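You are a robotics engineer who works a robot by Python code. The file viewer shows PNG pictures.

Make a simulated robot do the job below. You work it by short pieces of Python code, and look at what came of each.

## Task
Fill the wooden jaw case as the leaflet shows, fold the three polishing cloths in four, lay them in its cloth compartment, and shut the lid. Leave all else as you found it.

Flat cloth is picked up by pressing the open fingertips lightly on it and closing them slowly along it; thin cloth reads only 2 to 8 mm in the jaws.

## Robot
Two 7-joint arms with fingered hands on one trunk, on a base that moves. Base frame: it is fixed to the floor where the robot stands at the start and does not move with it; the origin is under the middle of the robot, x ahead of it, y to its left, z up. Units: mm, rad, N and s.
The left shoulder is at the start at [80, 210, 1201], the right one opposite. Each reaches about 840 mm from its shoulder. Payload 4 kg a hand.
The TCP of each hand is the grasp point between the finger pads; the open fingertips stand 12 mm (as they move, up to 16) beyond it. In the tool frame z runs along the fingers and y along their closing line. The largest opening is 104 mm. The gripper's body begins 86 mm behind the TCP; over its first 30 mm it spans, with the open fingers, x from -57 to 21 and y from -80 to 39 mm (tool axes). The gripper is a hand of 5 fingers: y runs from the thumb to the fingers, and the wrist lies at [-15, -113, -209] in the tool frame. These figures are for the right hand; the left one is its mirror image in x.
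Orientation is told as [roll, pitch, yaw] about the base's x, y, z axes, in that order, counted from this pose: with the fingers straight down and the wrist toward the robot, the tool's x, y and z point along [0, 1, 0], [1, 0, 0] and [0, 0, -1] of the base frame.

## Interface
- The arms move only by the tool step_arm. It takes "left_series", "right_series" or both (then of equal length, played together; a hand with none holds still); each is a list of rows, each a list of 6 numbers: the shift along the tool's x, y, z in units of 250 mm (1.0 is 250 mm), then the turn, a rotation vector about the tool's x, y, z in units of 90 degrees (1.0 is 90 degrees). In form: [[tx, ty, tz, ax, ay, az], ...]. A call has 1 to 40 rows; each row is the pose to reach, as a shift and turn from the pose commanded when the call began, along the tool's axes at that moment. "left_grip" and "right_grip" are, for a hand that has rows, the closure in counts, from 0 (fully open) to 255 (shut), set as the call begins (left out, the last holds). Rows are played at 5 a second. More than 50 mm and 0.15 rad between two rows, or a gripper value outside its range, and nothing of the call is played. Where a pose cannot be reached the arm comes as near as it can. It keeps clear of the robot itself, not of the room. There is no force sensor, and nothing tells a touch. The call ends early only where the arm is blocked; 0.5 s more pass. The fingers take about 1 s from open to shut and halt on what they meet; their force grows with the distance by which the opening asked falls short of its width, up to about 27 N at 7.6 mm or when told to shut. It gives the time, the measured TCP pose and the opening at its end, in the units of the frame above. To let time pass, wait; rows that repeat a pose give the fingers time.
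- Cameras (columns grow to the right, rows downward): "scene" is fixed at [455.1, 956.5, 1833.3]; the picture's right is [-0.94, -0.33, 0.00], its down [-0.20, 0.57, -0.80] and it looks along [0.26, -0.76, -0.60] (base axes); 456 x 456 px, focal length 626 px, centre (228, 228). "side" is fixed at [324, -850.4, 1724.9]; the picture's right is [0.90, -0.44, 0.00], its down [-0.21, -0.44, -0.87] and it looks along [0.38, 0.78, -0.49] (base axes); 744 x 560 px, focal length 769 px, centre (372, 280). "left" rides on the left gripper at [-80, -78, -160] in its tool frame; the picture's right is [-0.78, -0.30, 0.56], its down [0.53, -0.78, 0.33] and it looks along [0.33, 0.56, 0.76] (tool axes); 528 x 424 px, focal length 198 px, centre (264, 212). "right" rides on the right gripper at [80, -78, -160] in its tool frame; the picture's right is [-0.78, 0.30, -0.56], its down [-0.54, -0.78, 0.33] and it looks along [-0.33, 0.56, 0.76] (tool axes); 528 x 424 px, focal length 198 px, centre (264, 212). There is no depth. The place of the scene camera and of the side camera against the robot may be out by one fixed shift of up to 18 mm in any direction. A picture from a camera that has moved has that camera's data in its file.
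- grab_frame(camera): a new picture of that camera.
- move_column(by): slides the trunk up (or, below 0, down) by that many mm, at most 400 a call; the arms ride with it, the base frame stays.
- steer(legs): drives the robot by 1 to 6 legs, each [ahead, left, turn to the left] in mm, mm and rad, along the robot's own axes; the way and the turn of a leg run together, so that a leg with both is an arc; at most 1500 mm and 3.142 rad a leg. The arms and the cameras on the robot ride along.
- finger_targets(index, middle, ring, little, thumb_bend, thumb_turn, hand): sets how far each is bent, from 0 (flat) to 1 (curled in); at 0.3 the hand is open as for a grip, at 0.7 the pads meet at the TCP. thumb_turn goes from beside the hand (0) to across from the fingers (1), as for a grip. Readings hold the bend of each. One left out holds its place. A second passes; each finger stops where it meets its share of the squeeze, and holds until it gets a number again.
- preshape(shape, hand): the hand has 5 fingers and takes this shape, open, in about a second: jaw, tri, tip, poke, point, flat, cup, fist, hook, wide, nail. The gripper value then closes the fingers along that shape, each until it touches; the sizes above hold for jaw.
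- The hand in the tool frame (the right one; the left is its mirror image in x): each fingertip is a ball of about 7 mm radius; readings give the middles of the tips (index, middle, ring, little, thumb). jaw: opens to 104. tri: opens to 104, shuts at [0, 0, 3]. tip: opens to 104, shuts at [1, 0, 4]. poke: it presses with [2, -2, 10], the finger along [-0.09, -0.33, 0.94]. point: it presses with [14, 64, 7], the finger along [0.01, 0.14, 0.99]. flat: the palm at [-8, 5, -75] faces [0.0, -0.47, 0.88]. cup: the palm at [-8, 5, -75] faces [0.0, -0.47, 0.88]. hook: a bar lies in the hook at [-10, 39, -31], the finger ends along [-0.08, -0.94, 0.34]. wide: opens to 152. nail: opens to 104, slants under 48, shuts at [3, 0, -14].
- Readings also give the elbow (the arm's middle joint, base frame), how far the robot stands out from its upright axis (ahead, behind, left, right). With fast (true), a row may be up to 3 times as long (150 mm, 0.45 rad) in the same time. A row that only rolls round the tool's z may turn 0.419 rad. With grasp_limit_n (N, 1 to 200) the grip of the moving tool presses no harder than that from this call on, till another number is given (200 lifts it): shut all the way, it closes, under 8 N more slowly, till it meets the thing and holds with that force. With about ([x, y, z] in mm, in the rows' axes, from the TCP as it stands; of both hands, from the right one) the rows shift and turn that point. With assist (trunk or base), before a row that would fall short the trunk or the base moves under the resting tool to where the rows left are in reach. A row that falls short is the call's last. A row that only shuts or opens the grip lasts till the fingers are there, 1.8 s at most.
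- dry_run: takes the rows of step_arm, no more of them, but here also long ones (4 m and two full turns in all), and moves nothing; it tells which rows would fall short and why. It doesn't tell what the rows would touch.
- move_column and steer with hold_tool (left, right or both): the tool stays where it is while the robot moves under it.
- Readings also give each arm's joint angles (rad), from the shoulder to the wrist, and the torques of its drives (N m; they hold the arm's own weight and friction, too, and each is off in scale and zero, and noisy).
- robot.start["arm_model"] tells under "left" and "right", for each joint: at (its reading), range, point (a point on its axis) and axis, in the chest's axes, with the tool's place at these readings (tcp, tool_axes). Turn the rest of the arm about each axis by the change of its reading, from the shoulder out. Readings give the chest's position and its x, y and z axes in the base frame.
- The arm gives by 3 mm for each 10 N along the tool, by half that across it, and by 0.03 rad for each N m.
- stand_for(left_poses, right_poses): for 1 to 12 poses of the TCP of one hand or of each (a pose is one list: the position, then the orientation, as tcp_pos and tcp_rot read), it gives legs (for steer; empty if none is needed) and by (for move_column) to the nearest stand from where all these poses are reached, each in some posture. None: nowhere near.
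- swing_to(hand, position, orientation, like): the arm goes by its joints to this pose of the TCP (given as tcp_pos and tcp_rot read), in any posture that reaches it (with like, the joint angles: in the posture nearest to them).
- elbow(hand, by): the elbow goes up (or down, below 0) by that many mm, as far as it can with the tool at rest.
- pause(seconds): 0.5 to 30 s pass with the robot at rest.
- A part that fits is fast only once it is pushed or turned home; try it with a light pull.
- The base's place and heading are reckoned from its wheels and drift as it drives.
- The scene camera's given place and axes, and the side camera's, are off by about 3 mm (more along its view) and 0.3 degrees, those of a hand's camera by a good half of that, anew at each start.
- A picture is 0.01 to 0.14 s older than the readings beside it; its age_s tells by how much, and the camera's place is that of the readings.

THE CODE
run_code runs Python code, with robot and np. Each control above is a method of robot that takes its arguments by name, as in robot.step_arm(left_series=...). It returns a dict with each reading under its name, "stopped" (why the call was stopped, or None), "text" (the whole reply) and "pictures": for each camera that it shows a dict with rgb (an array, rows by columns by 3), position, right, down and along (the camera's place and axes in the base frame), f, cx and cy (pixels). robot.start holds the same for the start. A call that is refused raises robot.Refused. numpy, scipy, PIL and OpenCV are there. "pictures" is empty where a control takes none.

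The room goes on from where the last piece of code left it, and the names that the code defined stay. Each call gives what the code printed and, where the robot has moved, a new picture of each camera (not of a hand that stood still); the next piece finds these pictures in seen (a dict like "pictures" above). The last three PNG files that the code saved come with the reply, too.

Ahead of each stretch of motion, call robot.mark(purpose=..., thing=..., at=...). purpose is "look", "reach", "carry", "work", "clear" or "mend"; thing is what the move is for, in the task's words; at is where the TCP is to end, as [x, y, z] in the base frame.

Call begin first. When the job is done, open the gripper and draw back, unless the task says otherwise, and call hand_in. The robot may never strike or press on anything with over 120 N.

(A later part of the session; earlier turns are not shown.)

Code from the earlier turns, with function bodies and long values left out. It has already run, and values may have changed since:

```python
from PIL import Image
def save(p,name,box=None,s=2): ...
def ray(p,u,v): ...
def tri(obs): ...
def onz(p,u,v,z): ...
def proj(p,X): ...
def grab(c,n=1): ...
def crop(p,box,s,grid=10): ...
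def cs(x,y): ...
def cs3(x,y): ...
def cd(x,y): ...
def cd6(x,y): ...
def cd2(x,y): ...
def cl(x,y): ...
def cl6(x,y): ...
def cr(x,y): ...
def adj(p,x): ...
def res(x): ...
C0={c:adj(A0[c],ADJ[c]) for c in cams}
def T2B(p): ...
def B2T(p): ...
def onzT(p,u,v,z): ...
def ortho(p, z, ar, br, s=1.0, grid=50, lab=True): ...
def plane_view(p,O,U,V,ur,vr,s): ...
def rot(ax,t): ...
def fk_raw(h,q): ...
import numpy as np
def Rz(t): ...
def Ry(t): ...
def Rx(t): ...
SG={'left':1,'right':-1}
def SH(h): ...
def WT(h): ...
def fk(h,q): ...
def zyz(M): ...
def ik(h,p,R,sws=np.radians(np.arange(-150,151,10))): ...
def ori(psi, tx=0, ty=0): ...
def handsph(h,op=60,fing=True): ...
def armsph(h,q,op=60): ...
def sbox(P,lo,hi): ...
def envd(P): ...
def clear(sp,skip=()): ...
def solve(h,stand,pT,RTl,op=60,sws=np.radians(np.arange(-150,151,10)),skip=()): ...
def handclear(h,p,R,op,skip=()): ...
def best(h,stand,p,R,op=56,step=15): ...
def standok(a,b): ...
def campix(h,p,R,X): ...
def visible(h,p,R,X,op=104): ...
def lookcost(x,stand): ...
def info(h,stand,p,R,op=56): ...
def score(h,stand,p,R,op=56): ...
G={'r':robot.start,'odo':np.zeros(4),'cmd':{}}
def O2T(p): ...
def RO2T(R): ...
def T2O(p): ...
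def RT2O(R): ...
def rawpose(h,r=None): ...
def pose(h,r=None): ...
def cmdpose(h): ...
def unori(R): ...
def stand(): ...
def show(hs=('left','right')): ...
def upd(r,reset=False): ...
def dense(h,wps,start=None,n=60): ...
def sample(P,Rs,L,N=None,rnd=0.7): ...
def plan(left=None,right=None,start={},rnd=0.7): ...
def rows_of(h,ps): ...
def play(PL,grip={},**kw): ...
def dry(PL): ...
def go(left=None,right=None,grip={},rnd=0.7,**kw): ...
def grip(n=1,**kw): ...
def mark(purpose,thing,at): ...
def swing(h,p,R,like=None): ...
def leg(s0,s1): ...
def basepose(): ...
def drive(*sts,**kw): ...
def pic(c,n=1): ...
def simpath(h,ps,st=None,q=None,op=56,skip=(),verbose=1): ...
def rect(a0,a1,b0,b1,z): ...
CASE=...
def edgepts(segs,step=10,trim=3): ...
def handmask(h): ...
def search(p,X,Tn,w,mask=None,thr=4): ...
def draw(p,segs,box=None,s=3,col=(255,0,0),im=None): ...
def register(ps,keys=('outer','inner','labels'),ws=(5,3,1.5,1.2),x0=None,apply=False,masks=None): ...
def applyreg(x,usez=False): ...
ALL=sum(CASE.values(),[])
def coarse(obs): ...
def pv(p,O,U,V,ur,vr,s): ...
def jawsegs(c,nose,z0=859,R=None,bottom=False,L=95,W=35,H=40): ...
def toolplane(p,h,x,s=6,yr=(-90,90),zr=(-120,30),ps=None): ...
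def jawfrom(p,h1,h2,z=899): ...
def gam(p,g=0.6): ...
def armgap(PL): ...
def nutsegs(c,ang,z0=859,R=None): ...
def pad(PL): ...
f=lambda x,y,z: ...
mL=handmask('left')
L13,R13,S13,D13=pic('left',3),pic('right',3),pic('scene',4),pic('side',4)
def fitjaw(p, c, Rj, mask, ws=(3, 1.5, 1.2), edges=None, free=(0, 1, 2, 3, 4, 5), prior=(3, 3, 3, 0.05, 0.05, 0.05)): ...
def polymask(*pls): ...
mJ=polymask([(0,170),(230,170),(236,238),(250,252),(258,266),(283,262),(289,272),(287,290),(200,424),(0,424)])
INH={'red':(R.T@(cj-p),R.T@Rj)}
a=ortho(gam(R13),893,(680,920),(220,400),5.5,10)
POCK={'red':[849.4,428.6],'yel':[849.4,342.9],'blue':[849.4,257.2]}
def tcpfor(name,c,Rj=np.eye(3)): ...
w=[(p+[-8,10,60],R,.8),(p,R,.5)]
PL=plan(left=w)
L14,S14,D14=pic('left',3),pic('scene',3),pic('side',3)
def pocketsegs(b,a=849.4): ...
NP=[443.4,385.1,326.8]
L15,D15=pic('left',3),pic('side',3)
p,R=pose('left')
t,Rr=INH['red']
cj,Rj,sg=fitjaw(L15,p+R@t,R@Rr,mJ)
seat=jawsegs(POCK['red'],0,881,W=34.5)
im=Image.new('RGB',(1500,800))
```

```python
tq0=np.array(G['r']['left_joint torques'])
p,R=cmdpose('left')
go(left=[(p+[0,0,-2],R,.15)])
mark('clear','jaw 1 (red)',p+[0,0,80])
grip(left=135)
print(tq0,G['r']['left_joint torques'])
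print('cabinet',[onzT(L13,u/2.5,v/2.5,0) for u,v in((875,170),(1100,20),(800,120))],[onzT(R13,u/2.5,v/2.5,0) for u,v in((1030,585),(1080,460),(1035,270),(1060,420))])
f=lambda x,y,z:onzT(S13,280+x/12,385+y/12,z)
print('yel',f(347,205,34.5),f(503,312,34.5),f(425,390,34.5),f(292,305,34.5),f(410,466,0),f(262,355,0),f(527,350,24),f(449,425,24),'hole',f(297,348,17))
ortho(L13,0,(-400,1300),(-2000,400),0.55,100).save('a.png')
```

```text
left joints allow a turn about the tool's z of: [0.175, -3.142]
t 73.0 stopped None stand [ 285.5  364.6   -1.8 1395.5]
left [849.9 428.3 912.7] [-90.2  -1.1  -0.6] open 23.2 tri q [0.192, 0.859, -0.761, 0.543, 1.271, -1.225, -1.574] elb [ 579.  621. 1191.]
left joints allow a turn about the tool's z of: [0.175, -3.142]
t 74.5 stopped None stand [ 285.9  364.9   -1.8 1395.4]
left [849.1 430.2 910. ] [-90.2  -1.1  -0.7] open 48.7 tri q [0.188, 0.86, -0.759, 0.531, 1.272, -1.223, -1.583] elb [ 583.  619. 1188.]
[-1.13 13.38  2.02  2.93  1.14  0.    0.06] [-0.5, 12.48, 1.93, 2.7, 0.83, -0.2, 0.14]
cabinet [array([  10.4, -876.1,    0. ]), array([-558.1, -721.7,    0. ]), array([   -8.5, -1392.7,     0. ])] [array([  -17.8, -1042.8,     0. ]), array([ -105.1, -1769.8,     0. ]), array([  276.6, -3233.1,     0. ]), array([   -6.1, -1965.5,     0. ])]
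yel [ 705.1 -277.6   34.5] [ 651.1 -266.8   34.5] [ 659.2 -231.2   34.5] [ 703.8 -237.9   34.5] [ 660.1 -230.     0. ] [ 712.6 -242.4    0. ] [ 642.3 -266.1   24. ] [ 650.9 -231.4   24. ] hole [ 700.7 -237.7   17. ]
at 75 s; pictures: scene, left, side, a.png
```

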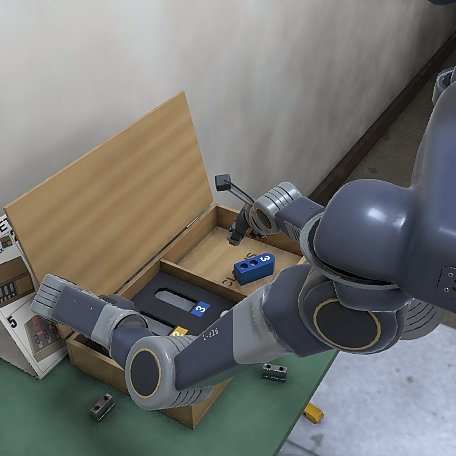

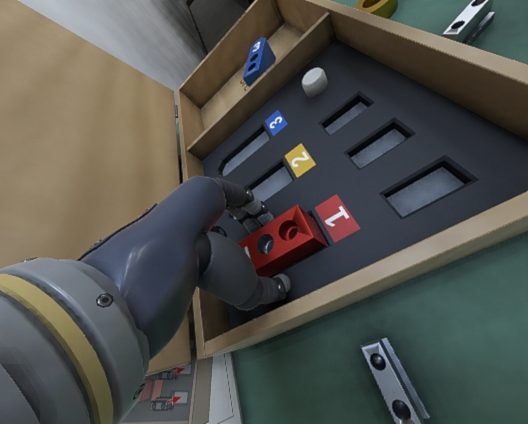

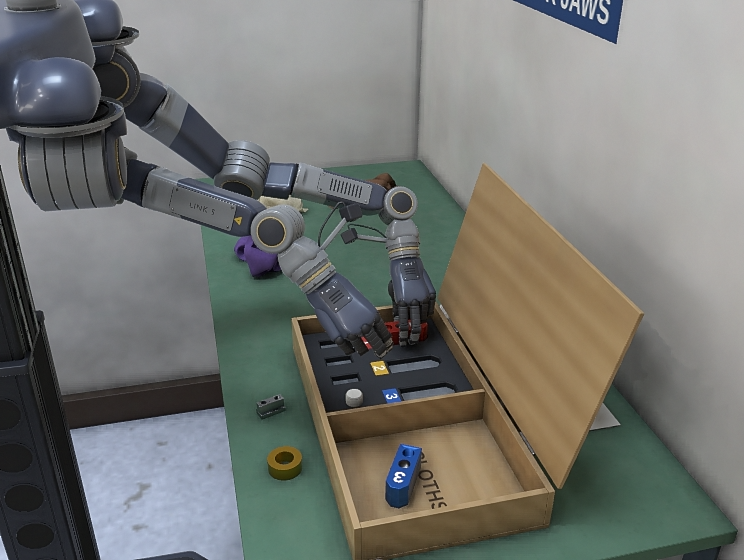

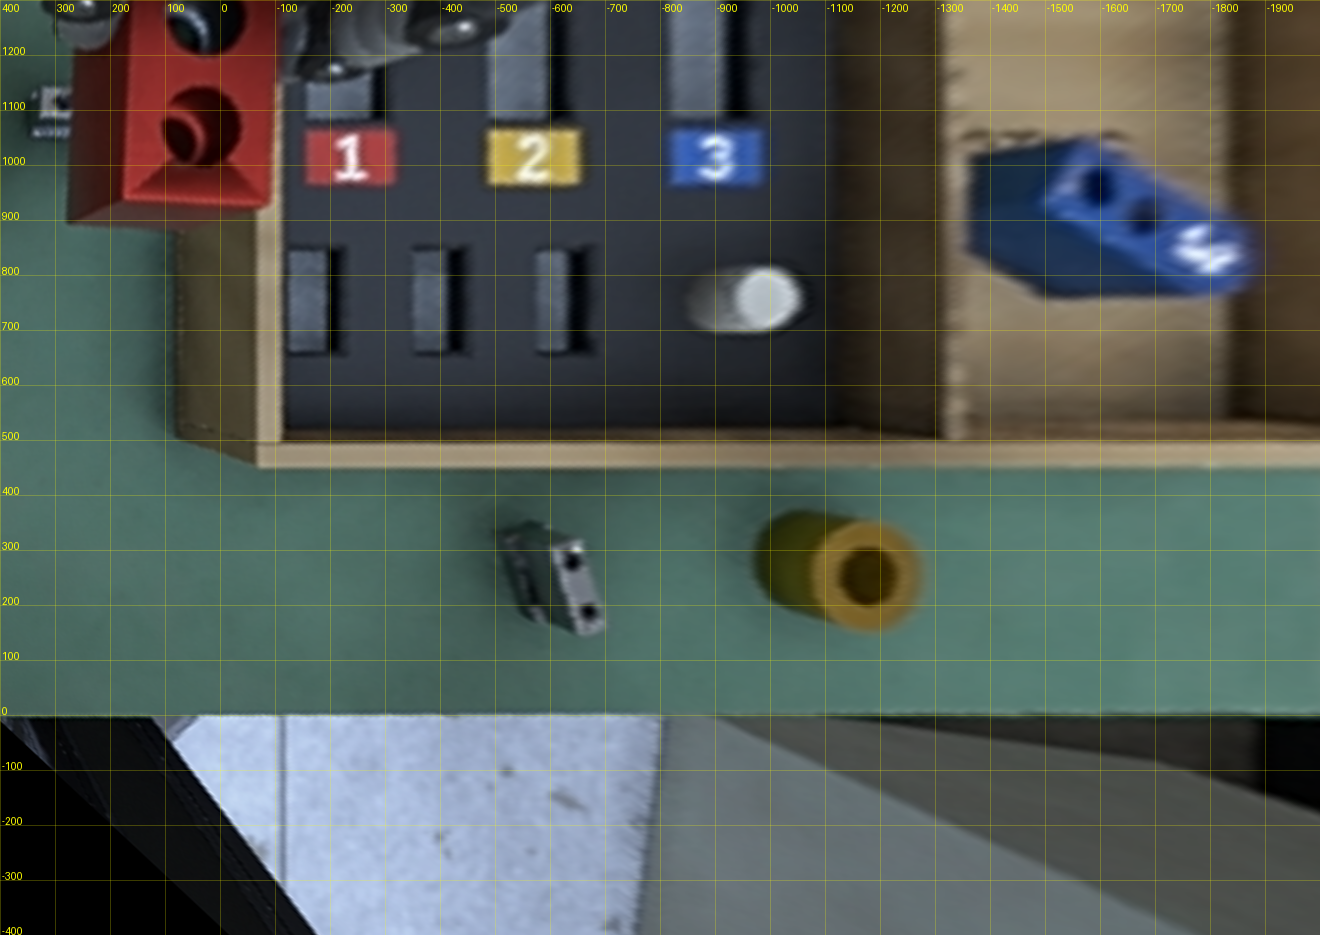

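```python
def rel(st,x,y,z):
    return np.array([st[0],st[1],0])+Rz(np.radians(st[2]))@[x,y,0]+[0,0,z]
st=stand()
pl0,Rl0=cmdpose('left')
wl=[(pl0+[-3,0,75],Rl0,.7),(pl0+[-120,150,150],ori(-75)),(rel(st,260,410,1080),ori(-40))]
PL=plan(left=wl);simpath('left',PL['left'],op=50);dry(PL)
FS=(470,-640,55,650)
for z in(14,120):
  for s in solve('right',FS,np.array([690,-257,z]),ori(79),70,np.radians([0,20,40,60])):
    if s[2][1]>0 and s[2][5]<0:print(z,round(s[1]),round(s[0],2),s[2].round(2),s[4])
pS,RS=rel(st,440,-60,1060),ori(22)
q0=np.array(G['r']['right_joint angles']);Rs=Rz(np.radians(st[2]));o=np.array([st[0],st[1],st[3]])
so=[s for s in solve('right',st,pS,RS,70,np.radians([35])) if s[2][1]>0 and s[2][5]<0];print(so)
for t in np.linspace(0,1,9):
    sp=armsph('right',q0+(so[0][2]-q0)*t,104);sp[:,:3]=sp[:,:3]@Rs.T+o;print('   ',(fk('right',q0+(so[0][2]-q0)*t)[0]@Rs.T+o).round(),clear(sp))
```

```text
jump at 13 [ 0.15  1.55 -1.51 -0.01  1.69  1.46 -0.46]
jump at 14 [-0.17  0.17 -0.27 -0.01 -2.55  1.1   2.65]
left rows 15 clear (15.7, 'case', 7, 0) margin (-0.01, 3, 14) end sw 150 [ 1.71  2.06 -2.58  1.9   0.17  0.54  0.98]
['every row is in reach']
14 0 0.78 [-0.63  0.24  0.    0.81 -0.3  -0.44  0.44] -9.331200819713125
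14 20 0.78 [-0.15  0.3  -0.78  0.81 -0.25 -0.47  0.74] 34.51190655830604
14 40 0.78 [ 0.05  0.42 -1.29  0.81 -0.18 -0.5   1.03] 61.84727875345739
14 60 0.78 [ 0.08  0.55 -1.64  0.81 -0.1  -0.52  1.3 ] 84.38360410546363
120 0 1.2 [-0.63  0.15  0.    1.29 -0.17 -0.81  0.29] 3.905053200219818
120 20 1.17 [ 0.25  0.27 -1.14  1.29 -0.09 -0.83  0.57] 56.37510415384027
120 40 1.02 [ 0.38  0.47 -1.54  1.29  0.   -0.84  0.85] 92.8151108822467
120 60 0.77 [ 0.34  0.68 -1.79  1.29  0.09 -0.83  1.13] 122.71109388423665
[(np.float64(0.6198828334480084), np.float64(35.0), array([ 0.783,  0.556, -1.423,  1.946,  0.327, -1.376,  0.427]), (203.3, 'case', 4), np.float64(126.10058923333156))]
    [ 745.  193. 1052.] (125.2, 'case', 3)
    [ 743.  191. 1038.] (107.7, 'case', 6)
    [ 747.  193. 1030.] (98.2, 'case', 6)
    [ 754.  202. 1028.] (96.0, 'case', 6)
    [ 759.  218. 1031.] (99.6, 'case', 3)
    [ 761.  238. 1036.] (101.8, 'case', 6)
    [ 755.  260. 1043.] (104.4, 'case', 6)
    [ 742.  279. 1051.] (110.2, 'case', 6)
    [ 724.  291. 1060.] (121.7, 'case', 6)
at 75 s; pictures: scene, side
```

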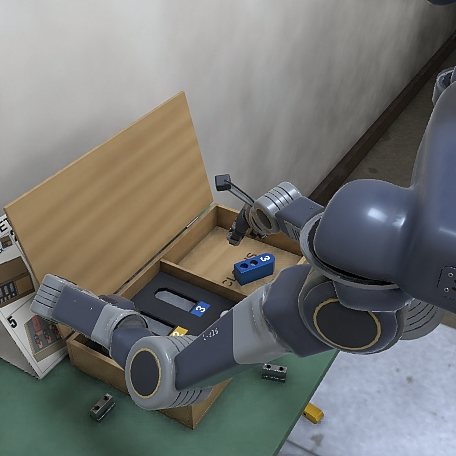

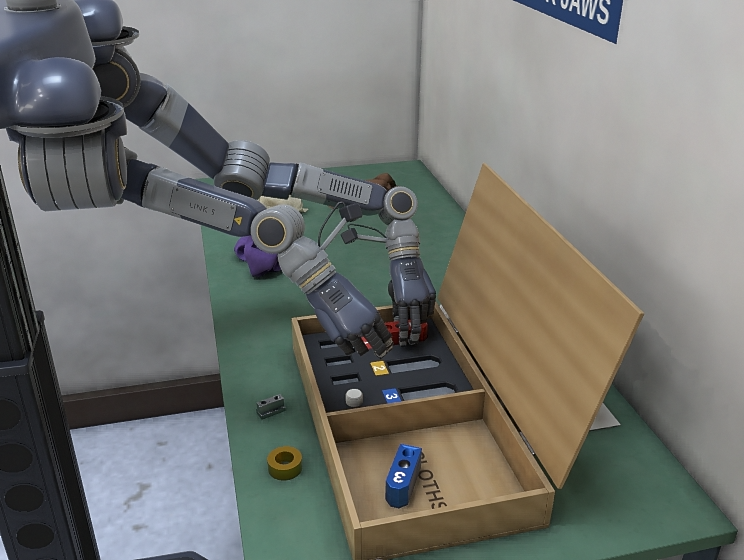

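```python
wl=[(pl0+[-3,0,75],Rl0,.7),(pl0+[-110,110,95],ori(-70)),(rel(st,340,300,1010),ori(-25))]
PL=plan(left=wl);q=simpath('left',PL['left'],op=50);dry(PL)
assert q is not None and q[1]>0.2
mark('clear','jaw 1 (red)',wl[-1][0])
play(PL);show(['left'])
mark('mend','jaw 2 (yellow)',[690,-257,14])
upd(robot.preshape(shape='jaw',hand='right'))
pS,RS=rel(st,440,-20,1040),ori(8)
so=[s for s in solve('right',st,pS,RS,70,np.radians([35])) if s[2][1]>0 and s[2][5]<0]
swing('right',pS,RS,so[0][2])
S16,D16,R16=pic('scene',3),pic('side',3),pic('right',3)
seat=jawsegs(POCK['red'],0,881,W=34.5)
im=Image.new('RGB',(1500,800));im.paste(draw(S16,seat,(85,300,175,390),8),(0,0));im.paste(draw(D16,seat,(350,280,445,370),8),(740,0));im.save('a.png')
```

```text
jump at 10 [ 0.61 -0.07 -0.5   0.07 -0.05 -0.    0.  ]
left rows 14 clear (15.5, 'case', 7, 0) margin (0.0, 1, 10) end sw -12 [ 1.75 -0.21 -0.89  2.03  0.46 -1.69 -1.19]
['every row is in reach']
Traceback (most recent call last):
  File "code51", line 4, in <module>
    assert q is not None and q[1]>0.2
           ^^^^^^^^^^^^^^^^^^^^^^^^^^
AssertionError
at 75 s; pictures: scene, side
```

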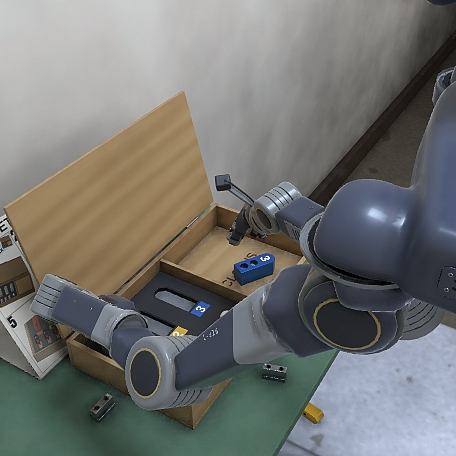

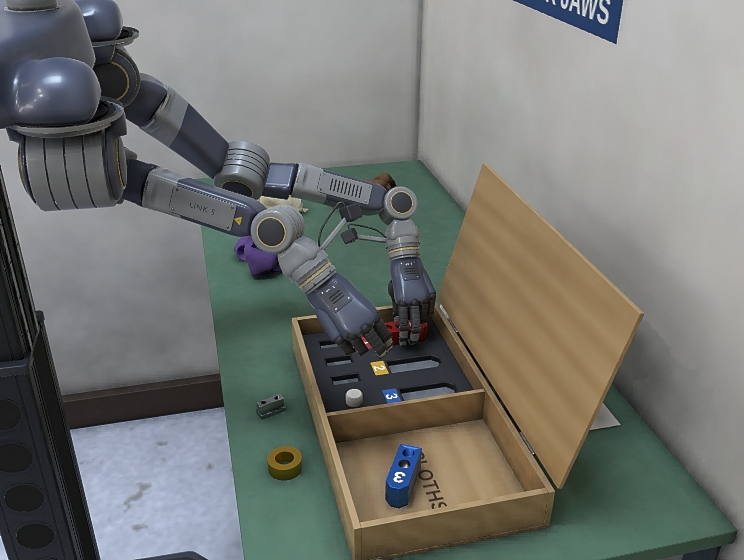

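```python
wl=[(pl0+[-3,0,75],Rl0,.7),(pl0+[-90,80,95],ori(-60)),(rel(st,390,235,1020),ori(-5))]
PL=plan(left=wl);q=simpath('left',PL['left'],op=50);dry(PL)
assert q is not None and q[1]>0.15
mark('clear','jaw 1 (red)',wl[-1][0])
play(PL);show(['left'])
mark('mend','jaw 2 (yellow)',[690,-257,14])
upd(robot.preshape(shape='jaw',hand='right'))
pS,RS=rel(st,445,-60,1040),ori(8)
so=[s for s in solve('right',st,pS,RS,70,np.radians([35])) if s[2][1]>0 and s[2][5]<0]
swing('right',pS,RS,so[0][2])
S16,D16,R16=pic('scene',3),pic('side',3),pic('right',3)
seat=jawsegs(POCK['red'],0,881,W=34.5)
im=Image.new('RGB',(1500,800));im.paste(draw(S16,seat,(85,300,175,390),8),(0,0));im.paste(draw(D16,seat,(350,280,445,370),8),(740,0));im.save('a.png')
```

```text
left rows 15 clear (16.0, 'case', 6, 0) margin (0.39, 1, 14) end sw -24 [ 1.47 -0.38 -1.    2.11  0.05 -1.36 -0.65]
['every row is in reach']
Traceback (most recent call last):
  File "code52", line 4, in <module>
    assert q is not None and q[1]>0.15
           ^^^^^^^^^^^^^^^^^^^^^^^^^^^
AssertionError
at 75 s; pictures: scene, side
```

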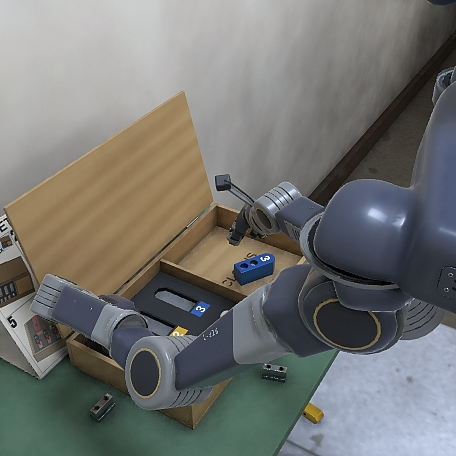

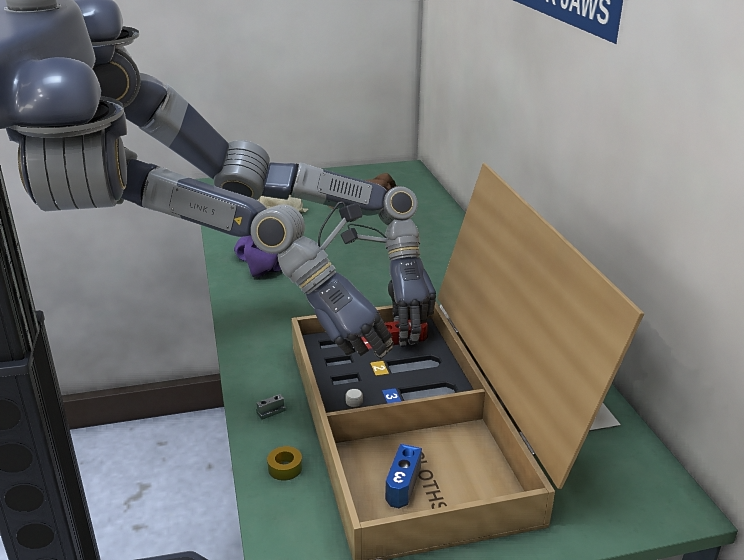

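```python
def like(h,p,R,sw=35,st=None):
    so=[s for s in solve(h,st or stand(),np.array(p,float),R,70,np.radians([sw])) if s[2][1]>0 and s[2][5]<0];print('like',so[0][2].round(2),round(so[0][0],2),so[0][3]);return so[0][2]
pZ,RZ=rel(st,395,235,1020),ori(-5)
mark('clear','jaw 1 (red)',pZ)
go(left=[(pl0+[-3,0,70],Rl0,.8),(pl0+[-40,30,110],ori(-80))])
swing('left',pZ,RZ,like('left',pZ,RZ,40))
mark('mend','jaw 2 (yellow)',[690,-257,14])
upd(robot.preshape(shape='jaw',hand='right'))
pS,RS=rel(st,445,-60,1040),ori(8)
swing('right',pS,RS,like('right',pS,RS,35))
S16,D16,R16=pic('scene',3),pic('side',3),pic('right',3)
seat=jawsegs(POCK['red'],0,881,W=34.5)
im=Image.new('RGB',(1500,800));im.paste(draw(S16,seat,(85,300,175,390),8),(0,0));im.paste(draw(D16,seat,(350,280,445,370),8),(740,0));im.save('a.png')
```

```text
left joints allow a turn about the tool's z of: [1.92, -4.189]
t 76.0 stopped None stand [ 285.5  365.1   -1.8 1395.4]
left [ 807.8  459.6 1021.7] [-80.   -0.1   0. ] open 48.8 tri q [0.543, 0.73, -0.881, 1.26, 1.11, -1.421, -1.056] elb [ 527.  678. 1160.]
like [ 1.83  0.59 -2.02  2.09  0.33 -1.16  0.35] 0.03 (184.2, 'case', 1)
t 78.8 stopped None stand [ 283.3  365.3   -1.8 1395.5]
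left [ 688.4  588.1 1021.3] [-4.8 -0.1 -0.2] open 48.8 tri q [1.808, 0.606, -2.002, 2.087, 0.333, -1.159, 0.368] elb [ 316.  741. 1151.]
like [ 0.72  0.54 -1.47  1.89  0.13 -1.41  0.72] 0.59 (181.8, 'case', 4)
t 83.8 stopped None stand [ 285.   364.4   -1.8 1395.3]
right [ 729.2  291.5 1040.1] [ 8.  -0.1 -0. ] open 97.7 jaw q [0.698, 0.499, -1.421, 1.894, 0.11, -1.424, 0.686] elb [ 446.   43. 1128.]
at 88 s; pictures: scene, right, left, side, a.png
```

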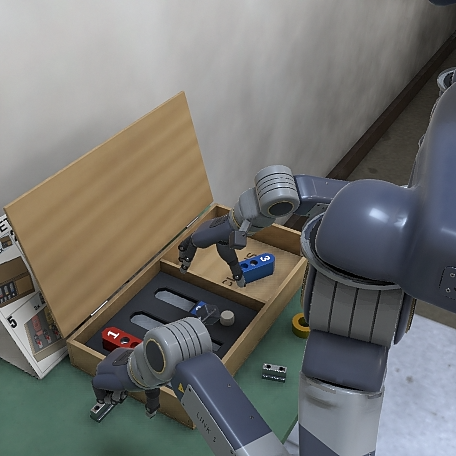

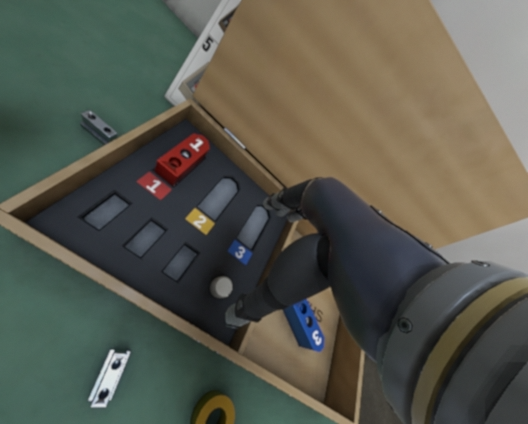

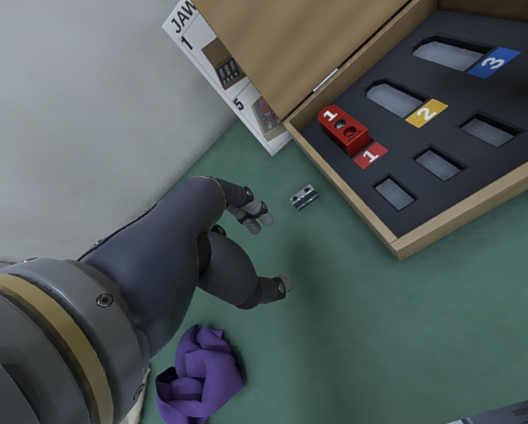

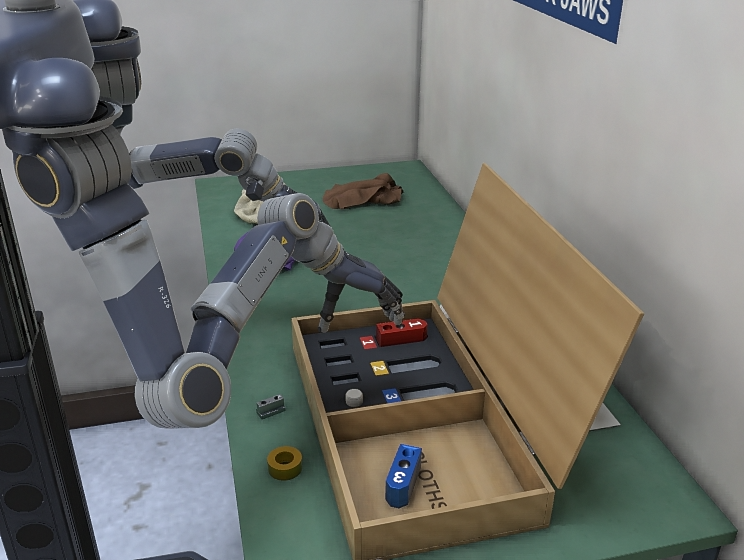

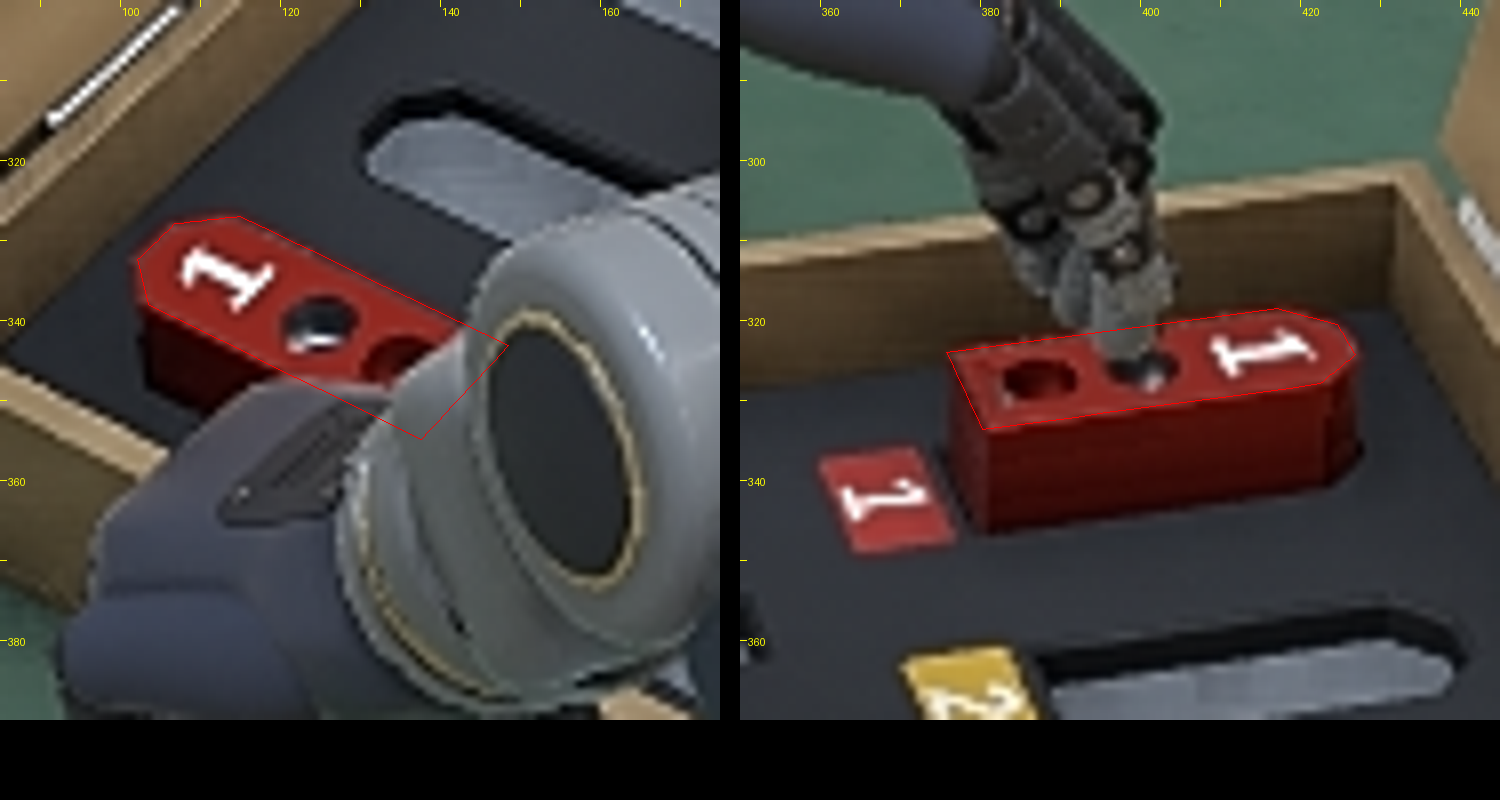

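```python
mark('mend','jaw 2 (yellow)',[690,-257,14])
drive((140,0,5),(220,-440,40),(555,-680,75))
L17,R17=pic('left',3),pic('right',3)
draw(L17,ALL,None,2.5).save('a.png');draw(R17,ALL,None,2.5).save('b.png')
```

```text
[[-147.2  -358.18    0.12]
 [ -95.96 -443.99    0.61]
 [ -22.77 -417.96    0.61]]
base [ 571.5 -678.8   76.3]
t 96.0 stopped None stand [ 570.9 -675.3   76.6 1395. ]
left [ 434.6 -235.2 1021.4] [73.5 -0.1 -0.1] open 48.8 tri q [1.808, 0.607, -2.0, 2.089, 0.337, -1.162, 0.367] elb [ 213. -571. 1152.]
right [ 733.8 -254.9 1040.8] [86.3 -0.1  0. ] open 97.7 jaw q [0.698, 0.497, -1.421, 1.894, 0.11, -1.424, 0.686] elb [ 923. -583. 1128.]
at 99 s; pictures: scene, right, left, side, a.png, b.png
```

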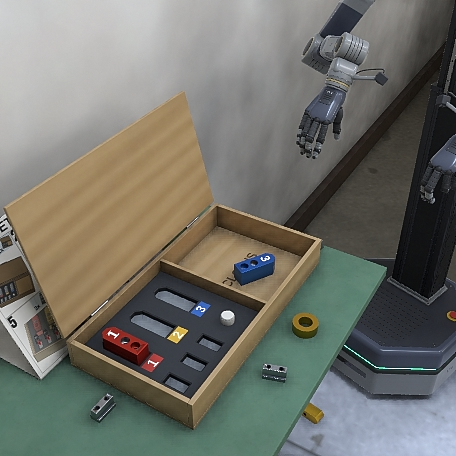

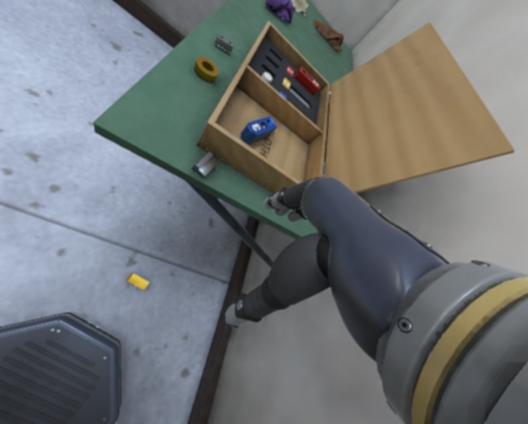

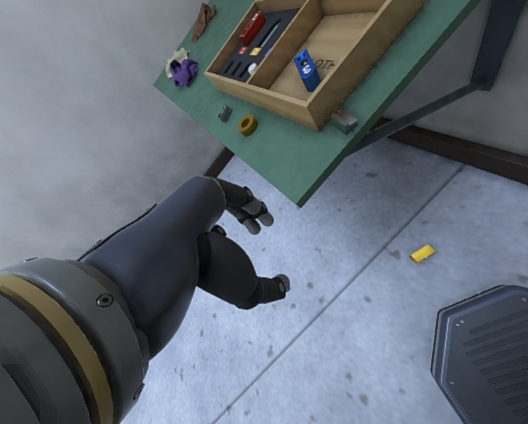

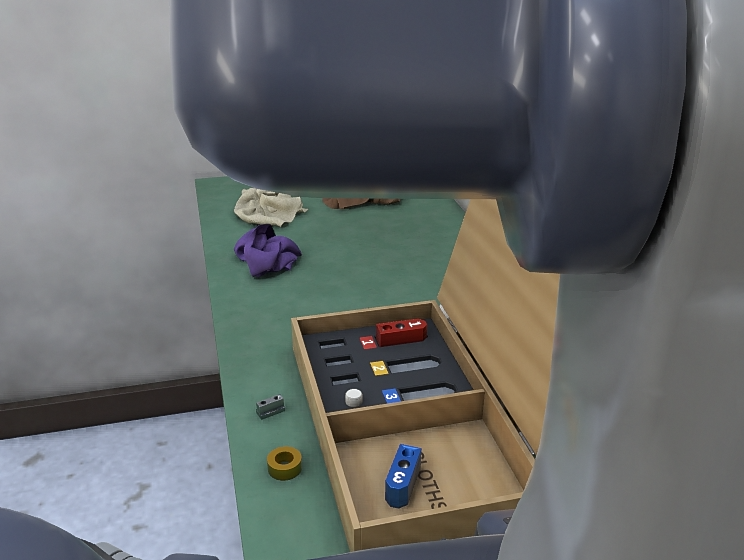

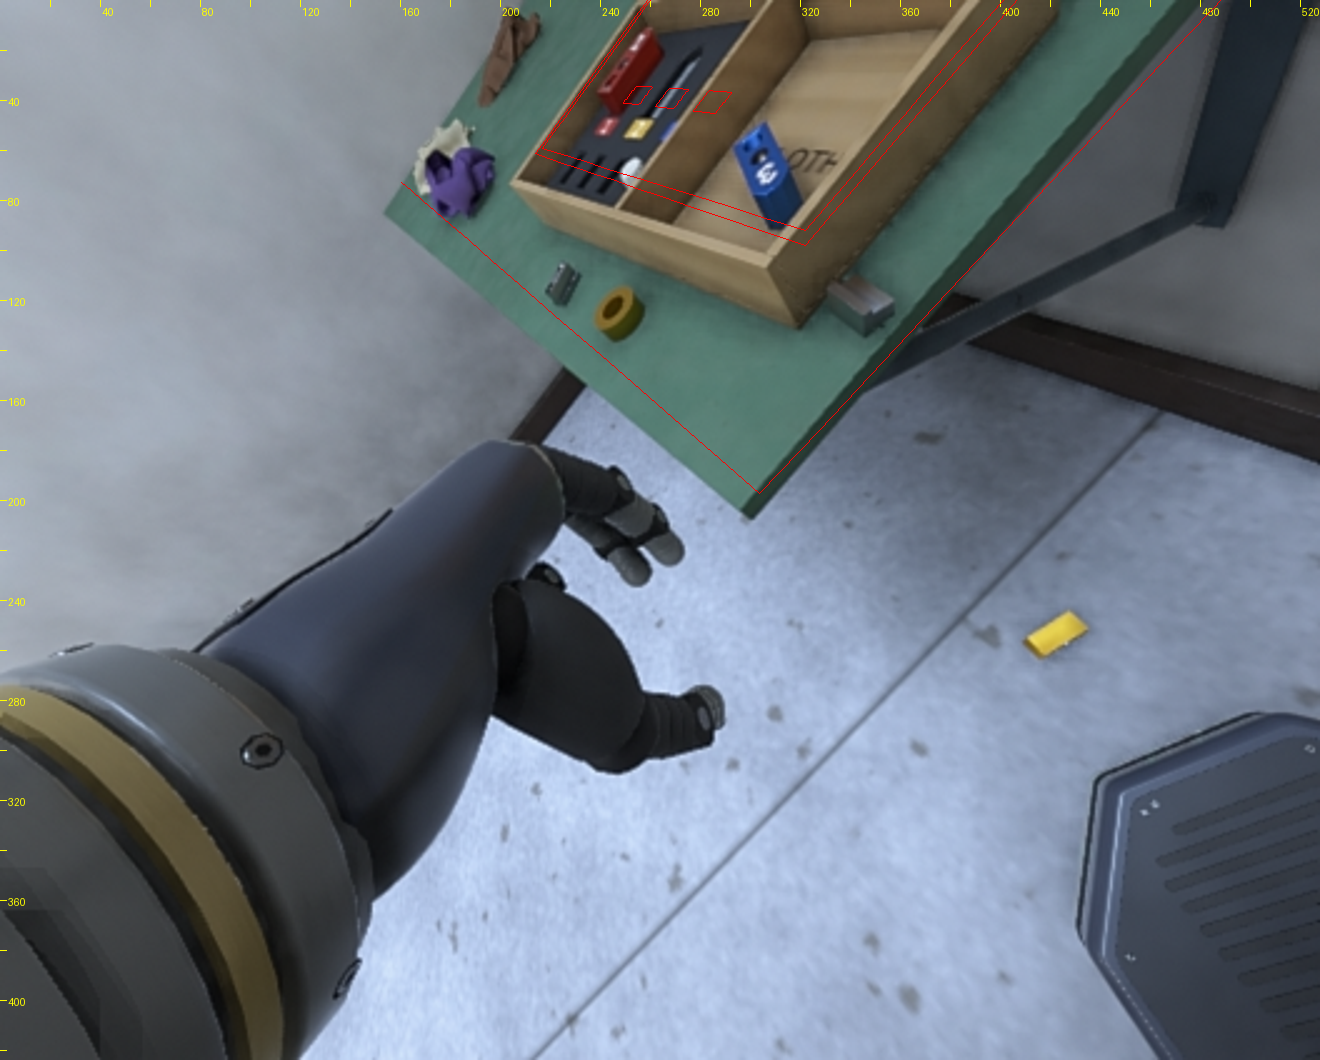

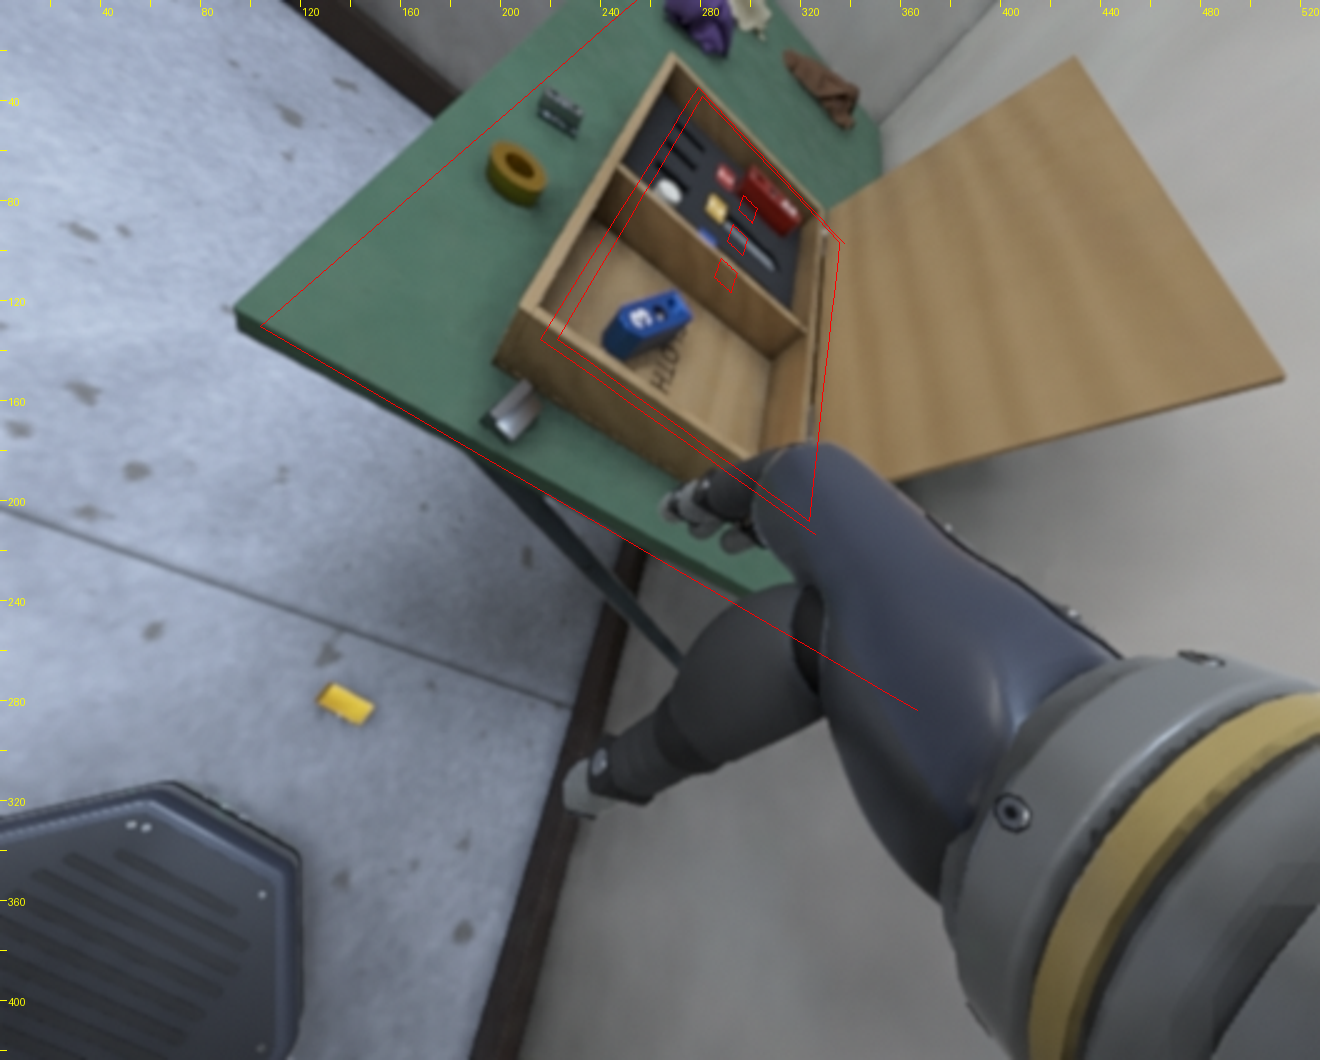

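```python
FR=(646.2,-49.5,928.7);FLc=(646.2,493,928.7)
x0=coarse([(L17,766/2.5,264/2.5,FR),(L17,511/2.5,183/2.5,FLc),(R17,520/2.5,305/2.5,FR),(R17,672/2.5,53/2.5,FLc),(R17,235/2.5,307/2.5,(500,-116,859))])
x=register([L17,R17],x0=x0,ws=(2.5,1.2),masks=[handmask('left'),handmask('right')],apply=True)
show();print(basepose())
L17,R17=pic('left',3),pic('right',3)
X,res_=tri([(L17,1056/2.5,634/2.5),(R17,346/2.5,704/2.5)]);print('yellow',B2T(X),res_,onzT(L17,1056/2.5,634/2.5,34),onzT(R17,346/2.5,704/2.5,34))
def nowsph(h,op=104):
    st=stand();sp=armsph(h,np.array(G['r'][h+'_joint angles']),op);sp[:,:3]=sp[:,:3]@Rz(np.radians(st[2])).T+[st[0],st[1],st[3]];return sp
for h in SG:
    sp=nowsph(h);sp[:,2]=845;print(h,'side gap to table',np.min(sbox(sp[:,:3],[500,-116,829],[1200,1440,859])-sp[:,3]).round())
print(G['r']['trunk travel left (down, up)'])
```

```text
coarse [-35.4  21.6  51.7] 4.7
case seen shifted by [-36.7   24.87  -2.18  48.2 ] n 512 med 0.29
odo [36.759 38.193  0.    -0.069]
t 96.0 stopped None stand [ 563.5 -690.3   73.8 1395. ]
left [ 448.6 -244.1 1021.4] [70.8 -0.1 -0.1] open 48.8 tri q [1.808, 0.607, -2.0, 2.089, 0.337, -1.162, 0.367] elb [ 211. -569. 1152.]
right [ 746.4 -278.3 1040.8] [83.5 -0.1  0. ] open 97.7 jaw q [0.698, 0.497, -1.421, 1.894, 0.11, -1.424, 0.686] elb [ 919. -615. 1128.]
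(np.float64(563.8935418151998), np.float64(-693.8596809203059), np.float64(73.5834139839927))
yellow [ 697.664 -260.741   24.1  ] [0.7, 0.7] [ 695.9 -262.1   34. ] [ 697.3 -260.8   34. ]
left side gap to table 65.0
right side gap to table 89.0
[-770.0, 70.0]
at 103 s; pictures: none, as the robot has not moved
```

```python
upd(robot.move_column(by=-400),True);upd(robot.move_column(by=-315),True)
w=[([697,-262,130],ori(79)),([697,-262,85],ori(79),.6)]
PL=plan(right=w);simpath('right',PL['right'],op=80)
play(PL,{'right':70});show()
R18,L18=pic('right',3),pic('left',3)
crop(gam(R18),(150,170,330,330),6).save('a.png');crop(gam(L18),(328,50,528,250),5).save('b.png')
```

```text
right rows 8 clear (236.5, 'wall', 35, 0) margin (0.62, 6, 0) end sw 33 [ 0.29  0.36 -1.38  1.06 -0.28 -0.8   1.21]
right joints allow a turn about the tool's z of: [1.396, -0.873]
t 117.7 stopped None stand [ 565.4 -691.8   73.8  680. ]
left [ 450.8 -245.1  306.1] [70.8 -0.1 -0.1] open 48.8 tri q [1.805, 0.604, -1.995, 2.089, 0.337, -1.166, 0.365] elb [ 211. -565.  442.]
right [ 695.9 -260.6   81.6] [79.2  0.1  0. ] open 76.5 jaw q [0.283, 0.367, -1.379, 1.044, -0.272, -0.791, 1.215] elb [ 863. -598.  396.]
at 118 s; pictures: scene, right, left, side, a.png, b.png
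```

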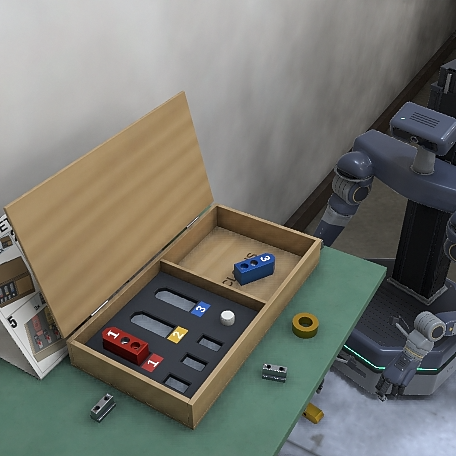

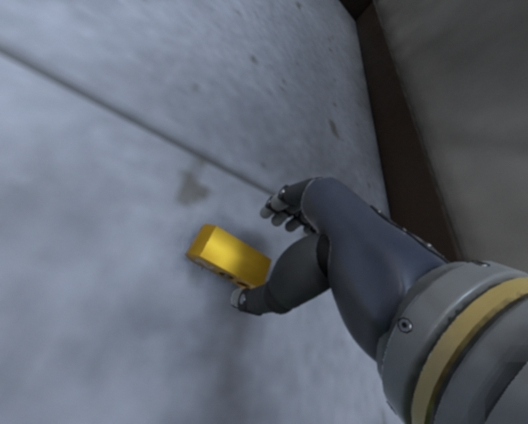

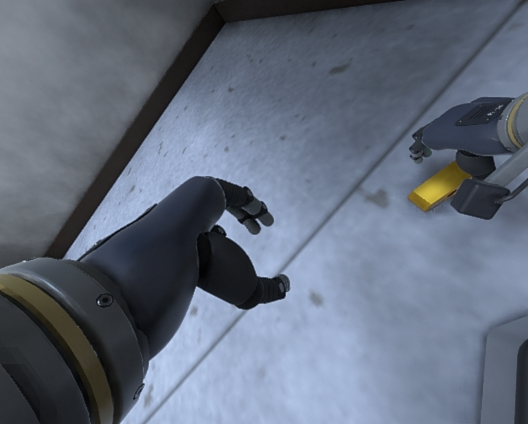

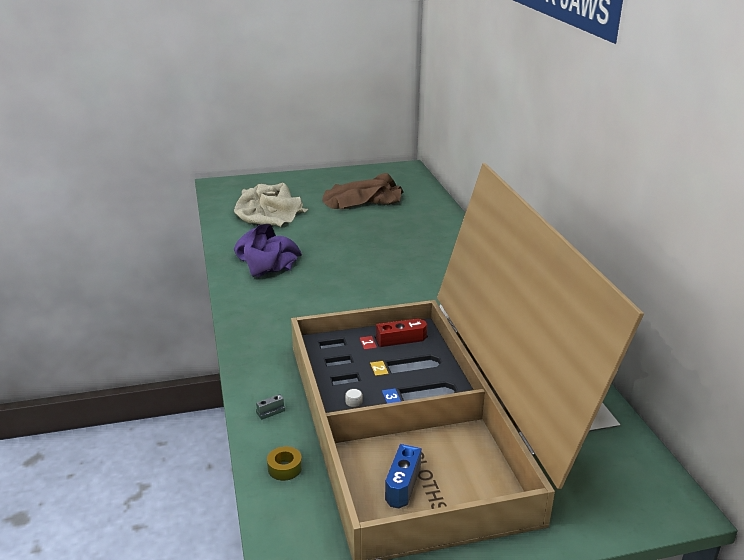

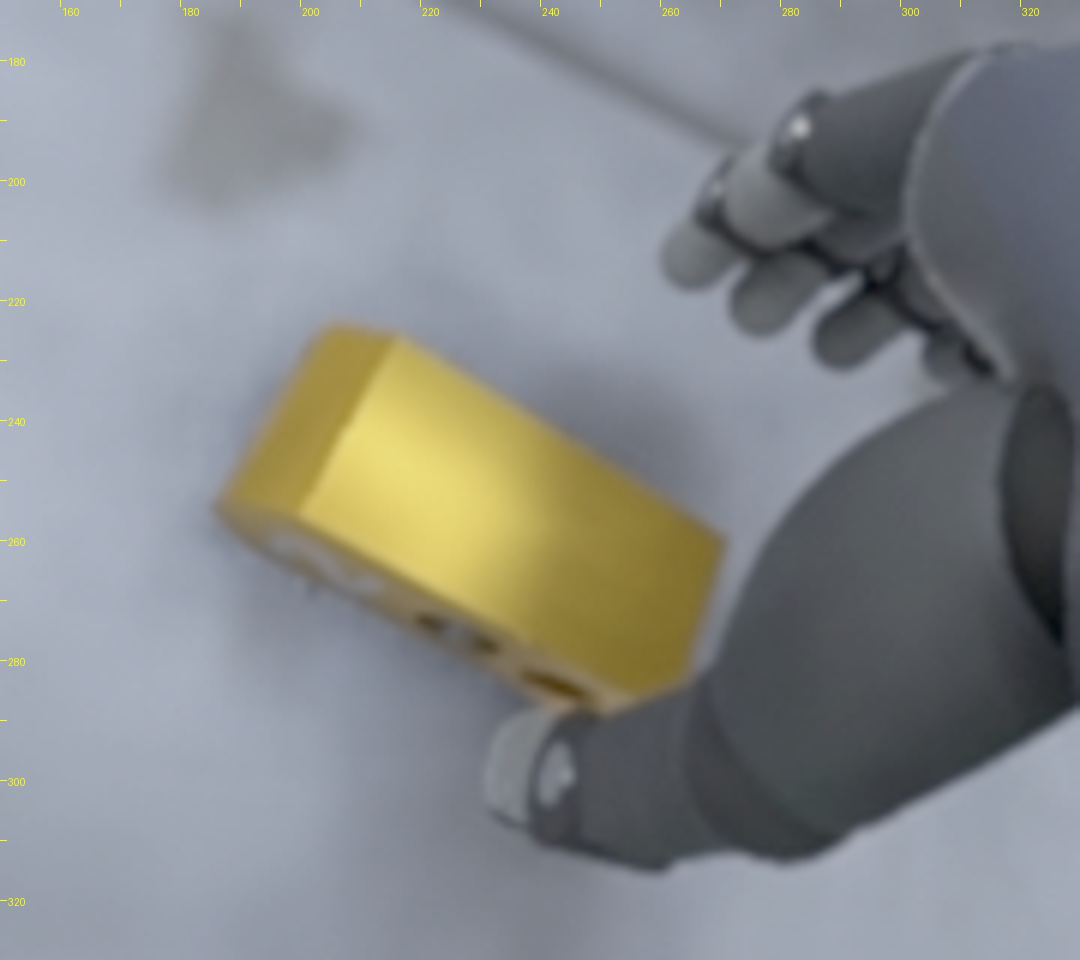

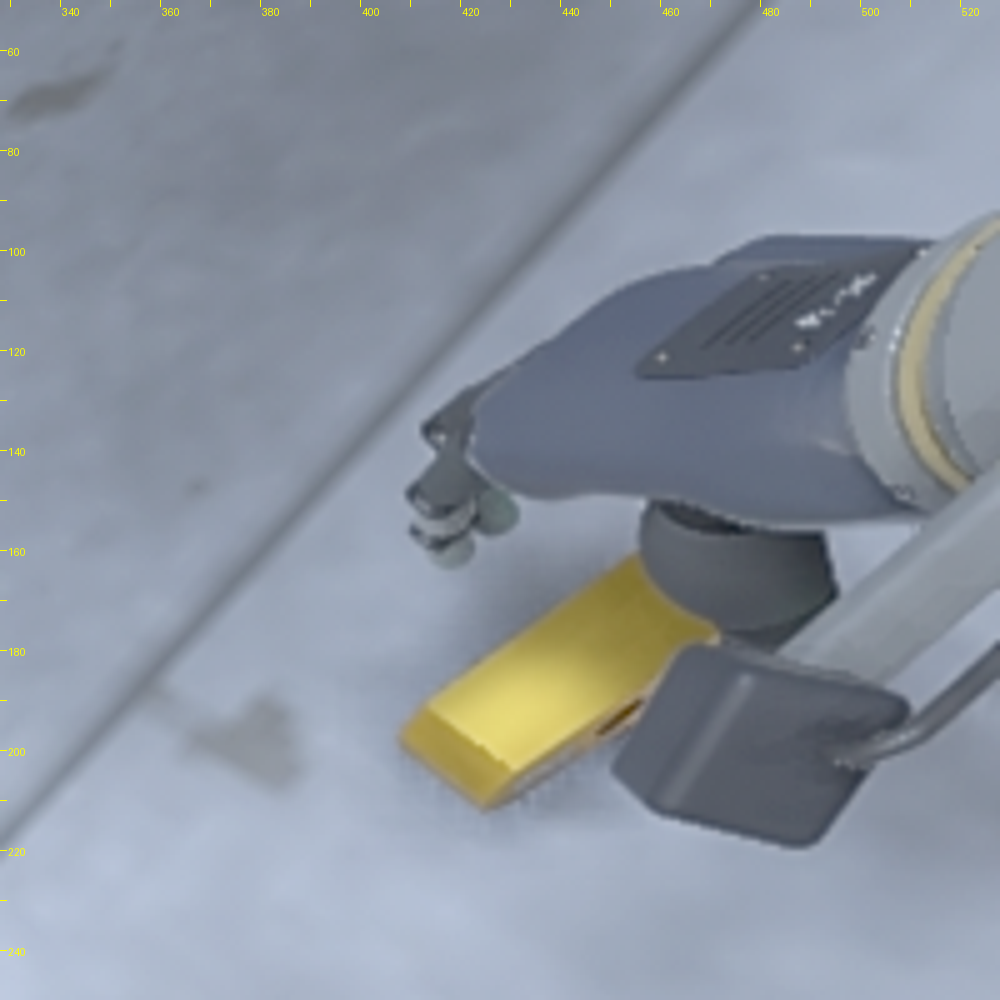

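```python
f=lambda x,y,z=34.5:onzT(R18,150+x/6,170+y/6,z)
A_,B_,C_=f(397,335),f(727,542),f(299,512);print(A_,B_,C_,np.linalg.norm(A_-B_),np.linalg.norm(A_-C_))
print(B2T(tri([(R18,150+397/6,170+335/6),(L18,328+428/5,50+703/5)])[0]),B2T(tri([(R18,150+299/6,170+512/6),(L18,328+507/5,50+773/5)])[0]))
d=(A_-B_)[:2];d/=np.linalg.norm(d);ang=np.degrees(np.arctan2(d[1],d[0]))
cyf=(A_+C_)[:2]/2-35.5*d;print(cyf,ang)
```

```text
[ 662.4 -234.7   34.5] [ 743.5 -252.2   34.5] [ 654.6 -271.7   34.5] 82.96661979374599 37.81322519965732
[ 663.678 -233.515   33.2  ] [ 659.625 -266.44    16.7  ]
[ 693.201 -260.688] 167.82324716688268
at 118 s; pictures: none, as the robot has not moved
```

```python
G['cmd']={}
Rf=ori(ang-90)
ok=go(right=[([694.5,-262,15],Rf,.5)],grip={'right':95})
if ok:grip(right=255,n=2)
print(G['r']['right_fingertips'],G['r']['right_joint torques'])
R19=pic('right',2)
go(right=[([694.5,-262,60],Rf,.4)])
print(G['r']['right_fingertips'],G['r']['right_joint torques'])
R20=pic('right',2)
im=Image.new('RGB',(1500,700))
for i,p in enumerate((R19,R20)):im.paste(crop(gam(p),(180,170,330,310),5),(750*i,0))
im.save('a.png')
```

```text
right joints allow a turn about the tool's z of: [0.698, -1.396]
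t 119.7 stopped None stand [ 565.4 -691.7   73.8  680. ]
right [ 692.8 -261.2   15.5] [77.8  0.1  0.1] open 65.7 jaw q [-0.049, 0.428, -1.271, 0.663, -0.363, -0.613, 1.546] elb [ 835. -565.  405.]
right joints allow a turn about the tool's z of: [0.698, -1.396]
t 121.6 stopped None stand [ 565.4 -691.7   73.8  680. ]
right [ 692.9 -261.3   15.5] [77.9  0.1  0.1] open 32.5 jaw q [-0.047, 0.426, -1.271, 0.663, -0.365, -0.613, 1.546] elb [ 837. -564.  404.]
[[6.9, 23.6, 4.5], [-10.8, 23.7, 3.2], [-27.9, 23.8, 0.2], [-42.7, 23.0, -12.3], [1.0, -24.7, 3.2]] [-0.53, 7.89, 2.0, 4.59, -0.5, 0.03, 0.07]
right joints allow a turn about the tool's z of: [1.222, -0.873]
t 122.8 stopped None stand [ 565.4 -691.6   73.8  680.2]
right [ 694.3 -261.9   61.6] [77.9  0.1  0.1] open 30.1 jaw q [0.185, 0.375, -1.342, 0.944, -0.311, -0.754, 1.325] elb [ 854. -589.  399.]
[[6.9, 23.6, 4.5], [-11.1, 22.6, 3.7], [-27.8, 22.7, 1.3], [-43.0, 21.5, -12.1], [1.5, -25.2, 3.0]] [-0.1, 7.48, 2.28, 5.34, -0.68, 0.31, 0.0]
at 123 s; pictures: scene, right, side, a.png
```

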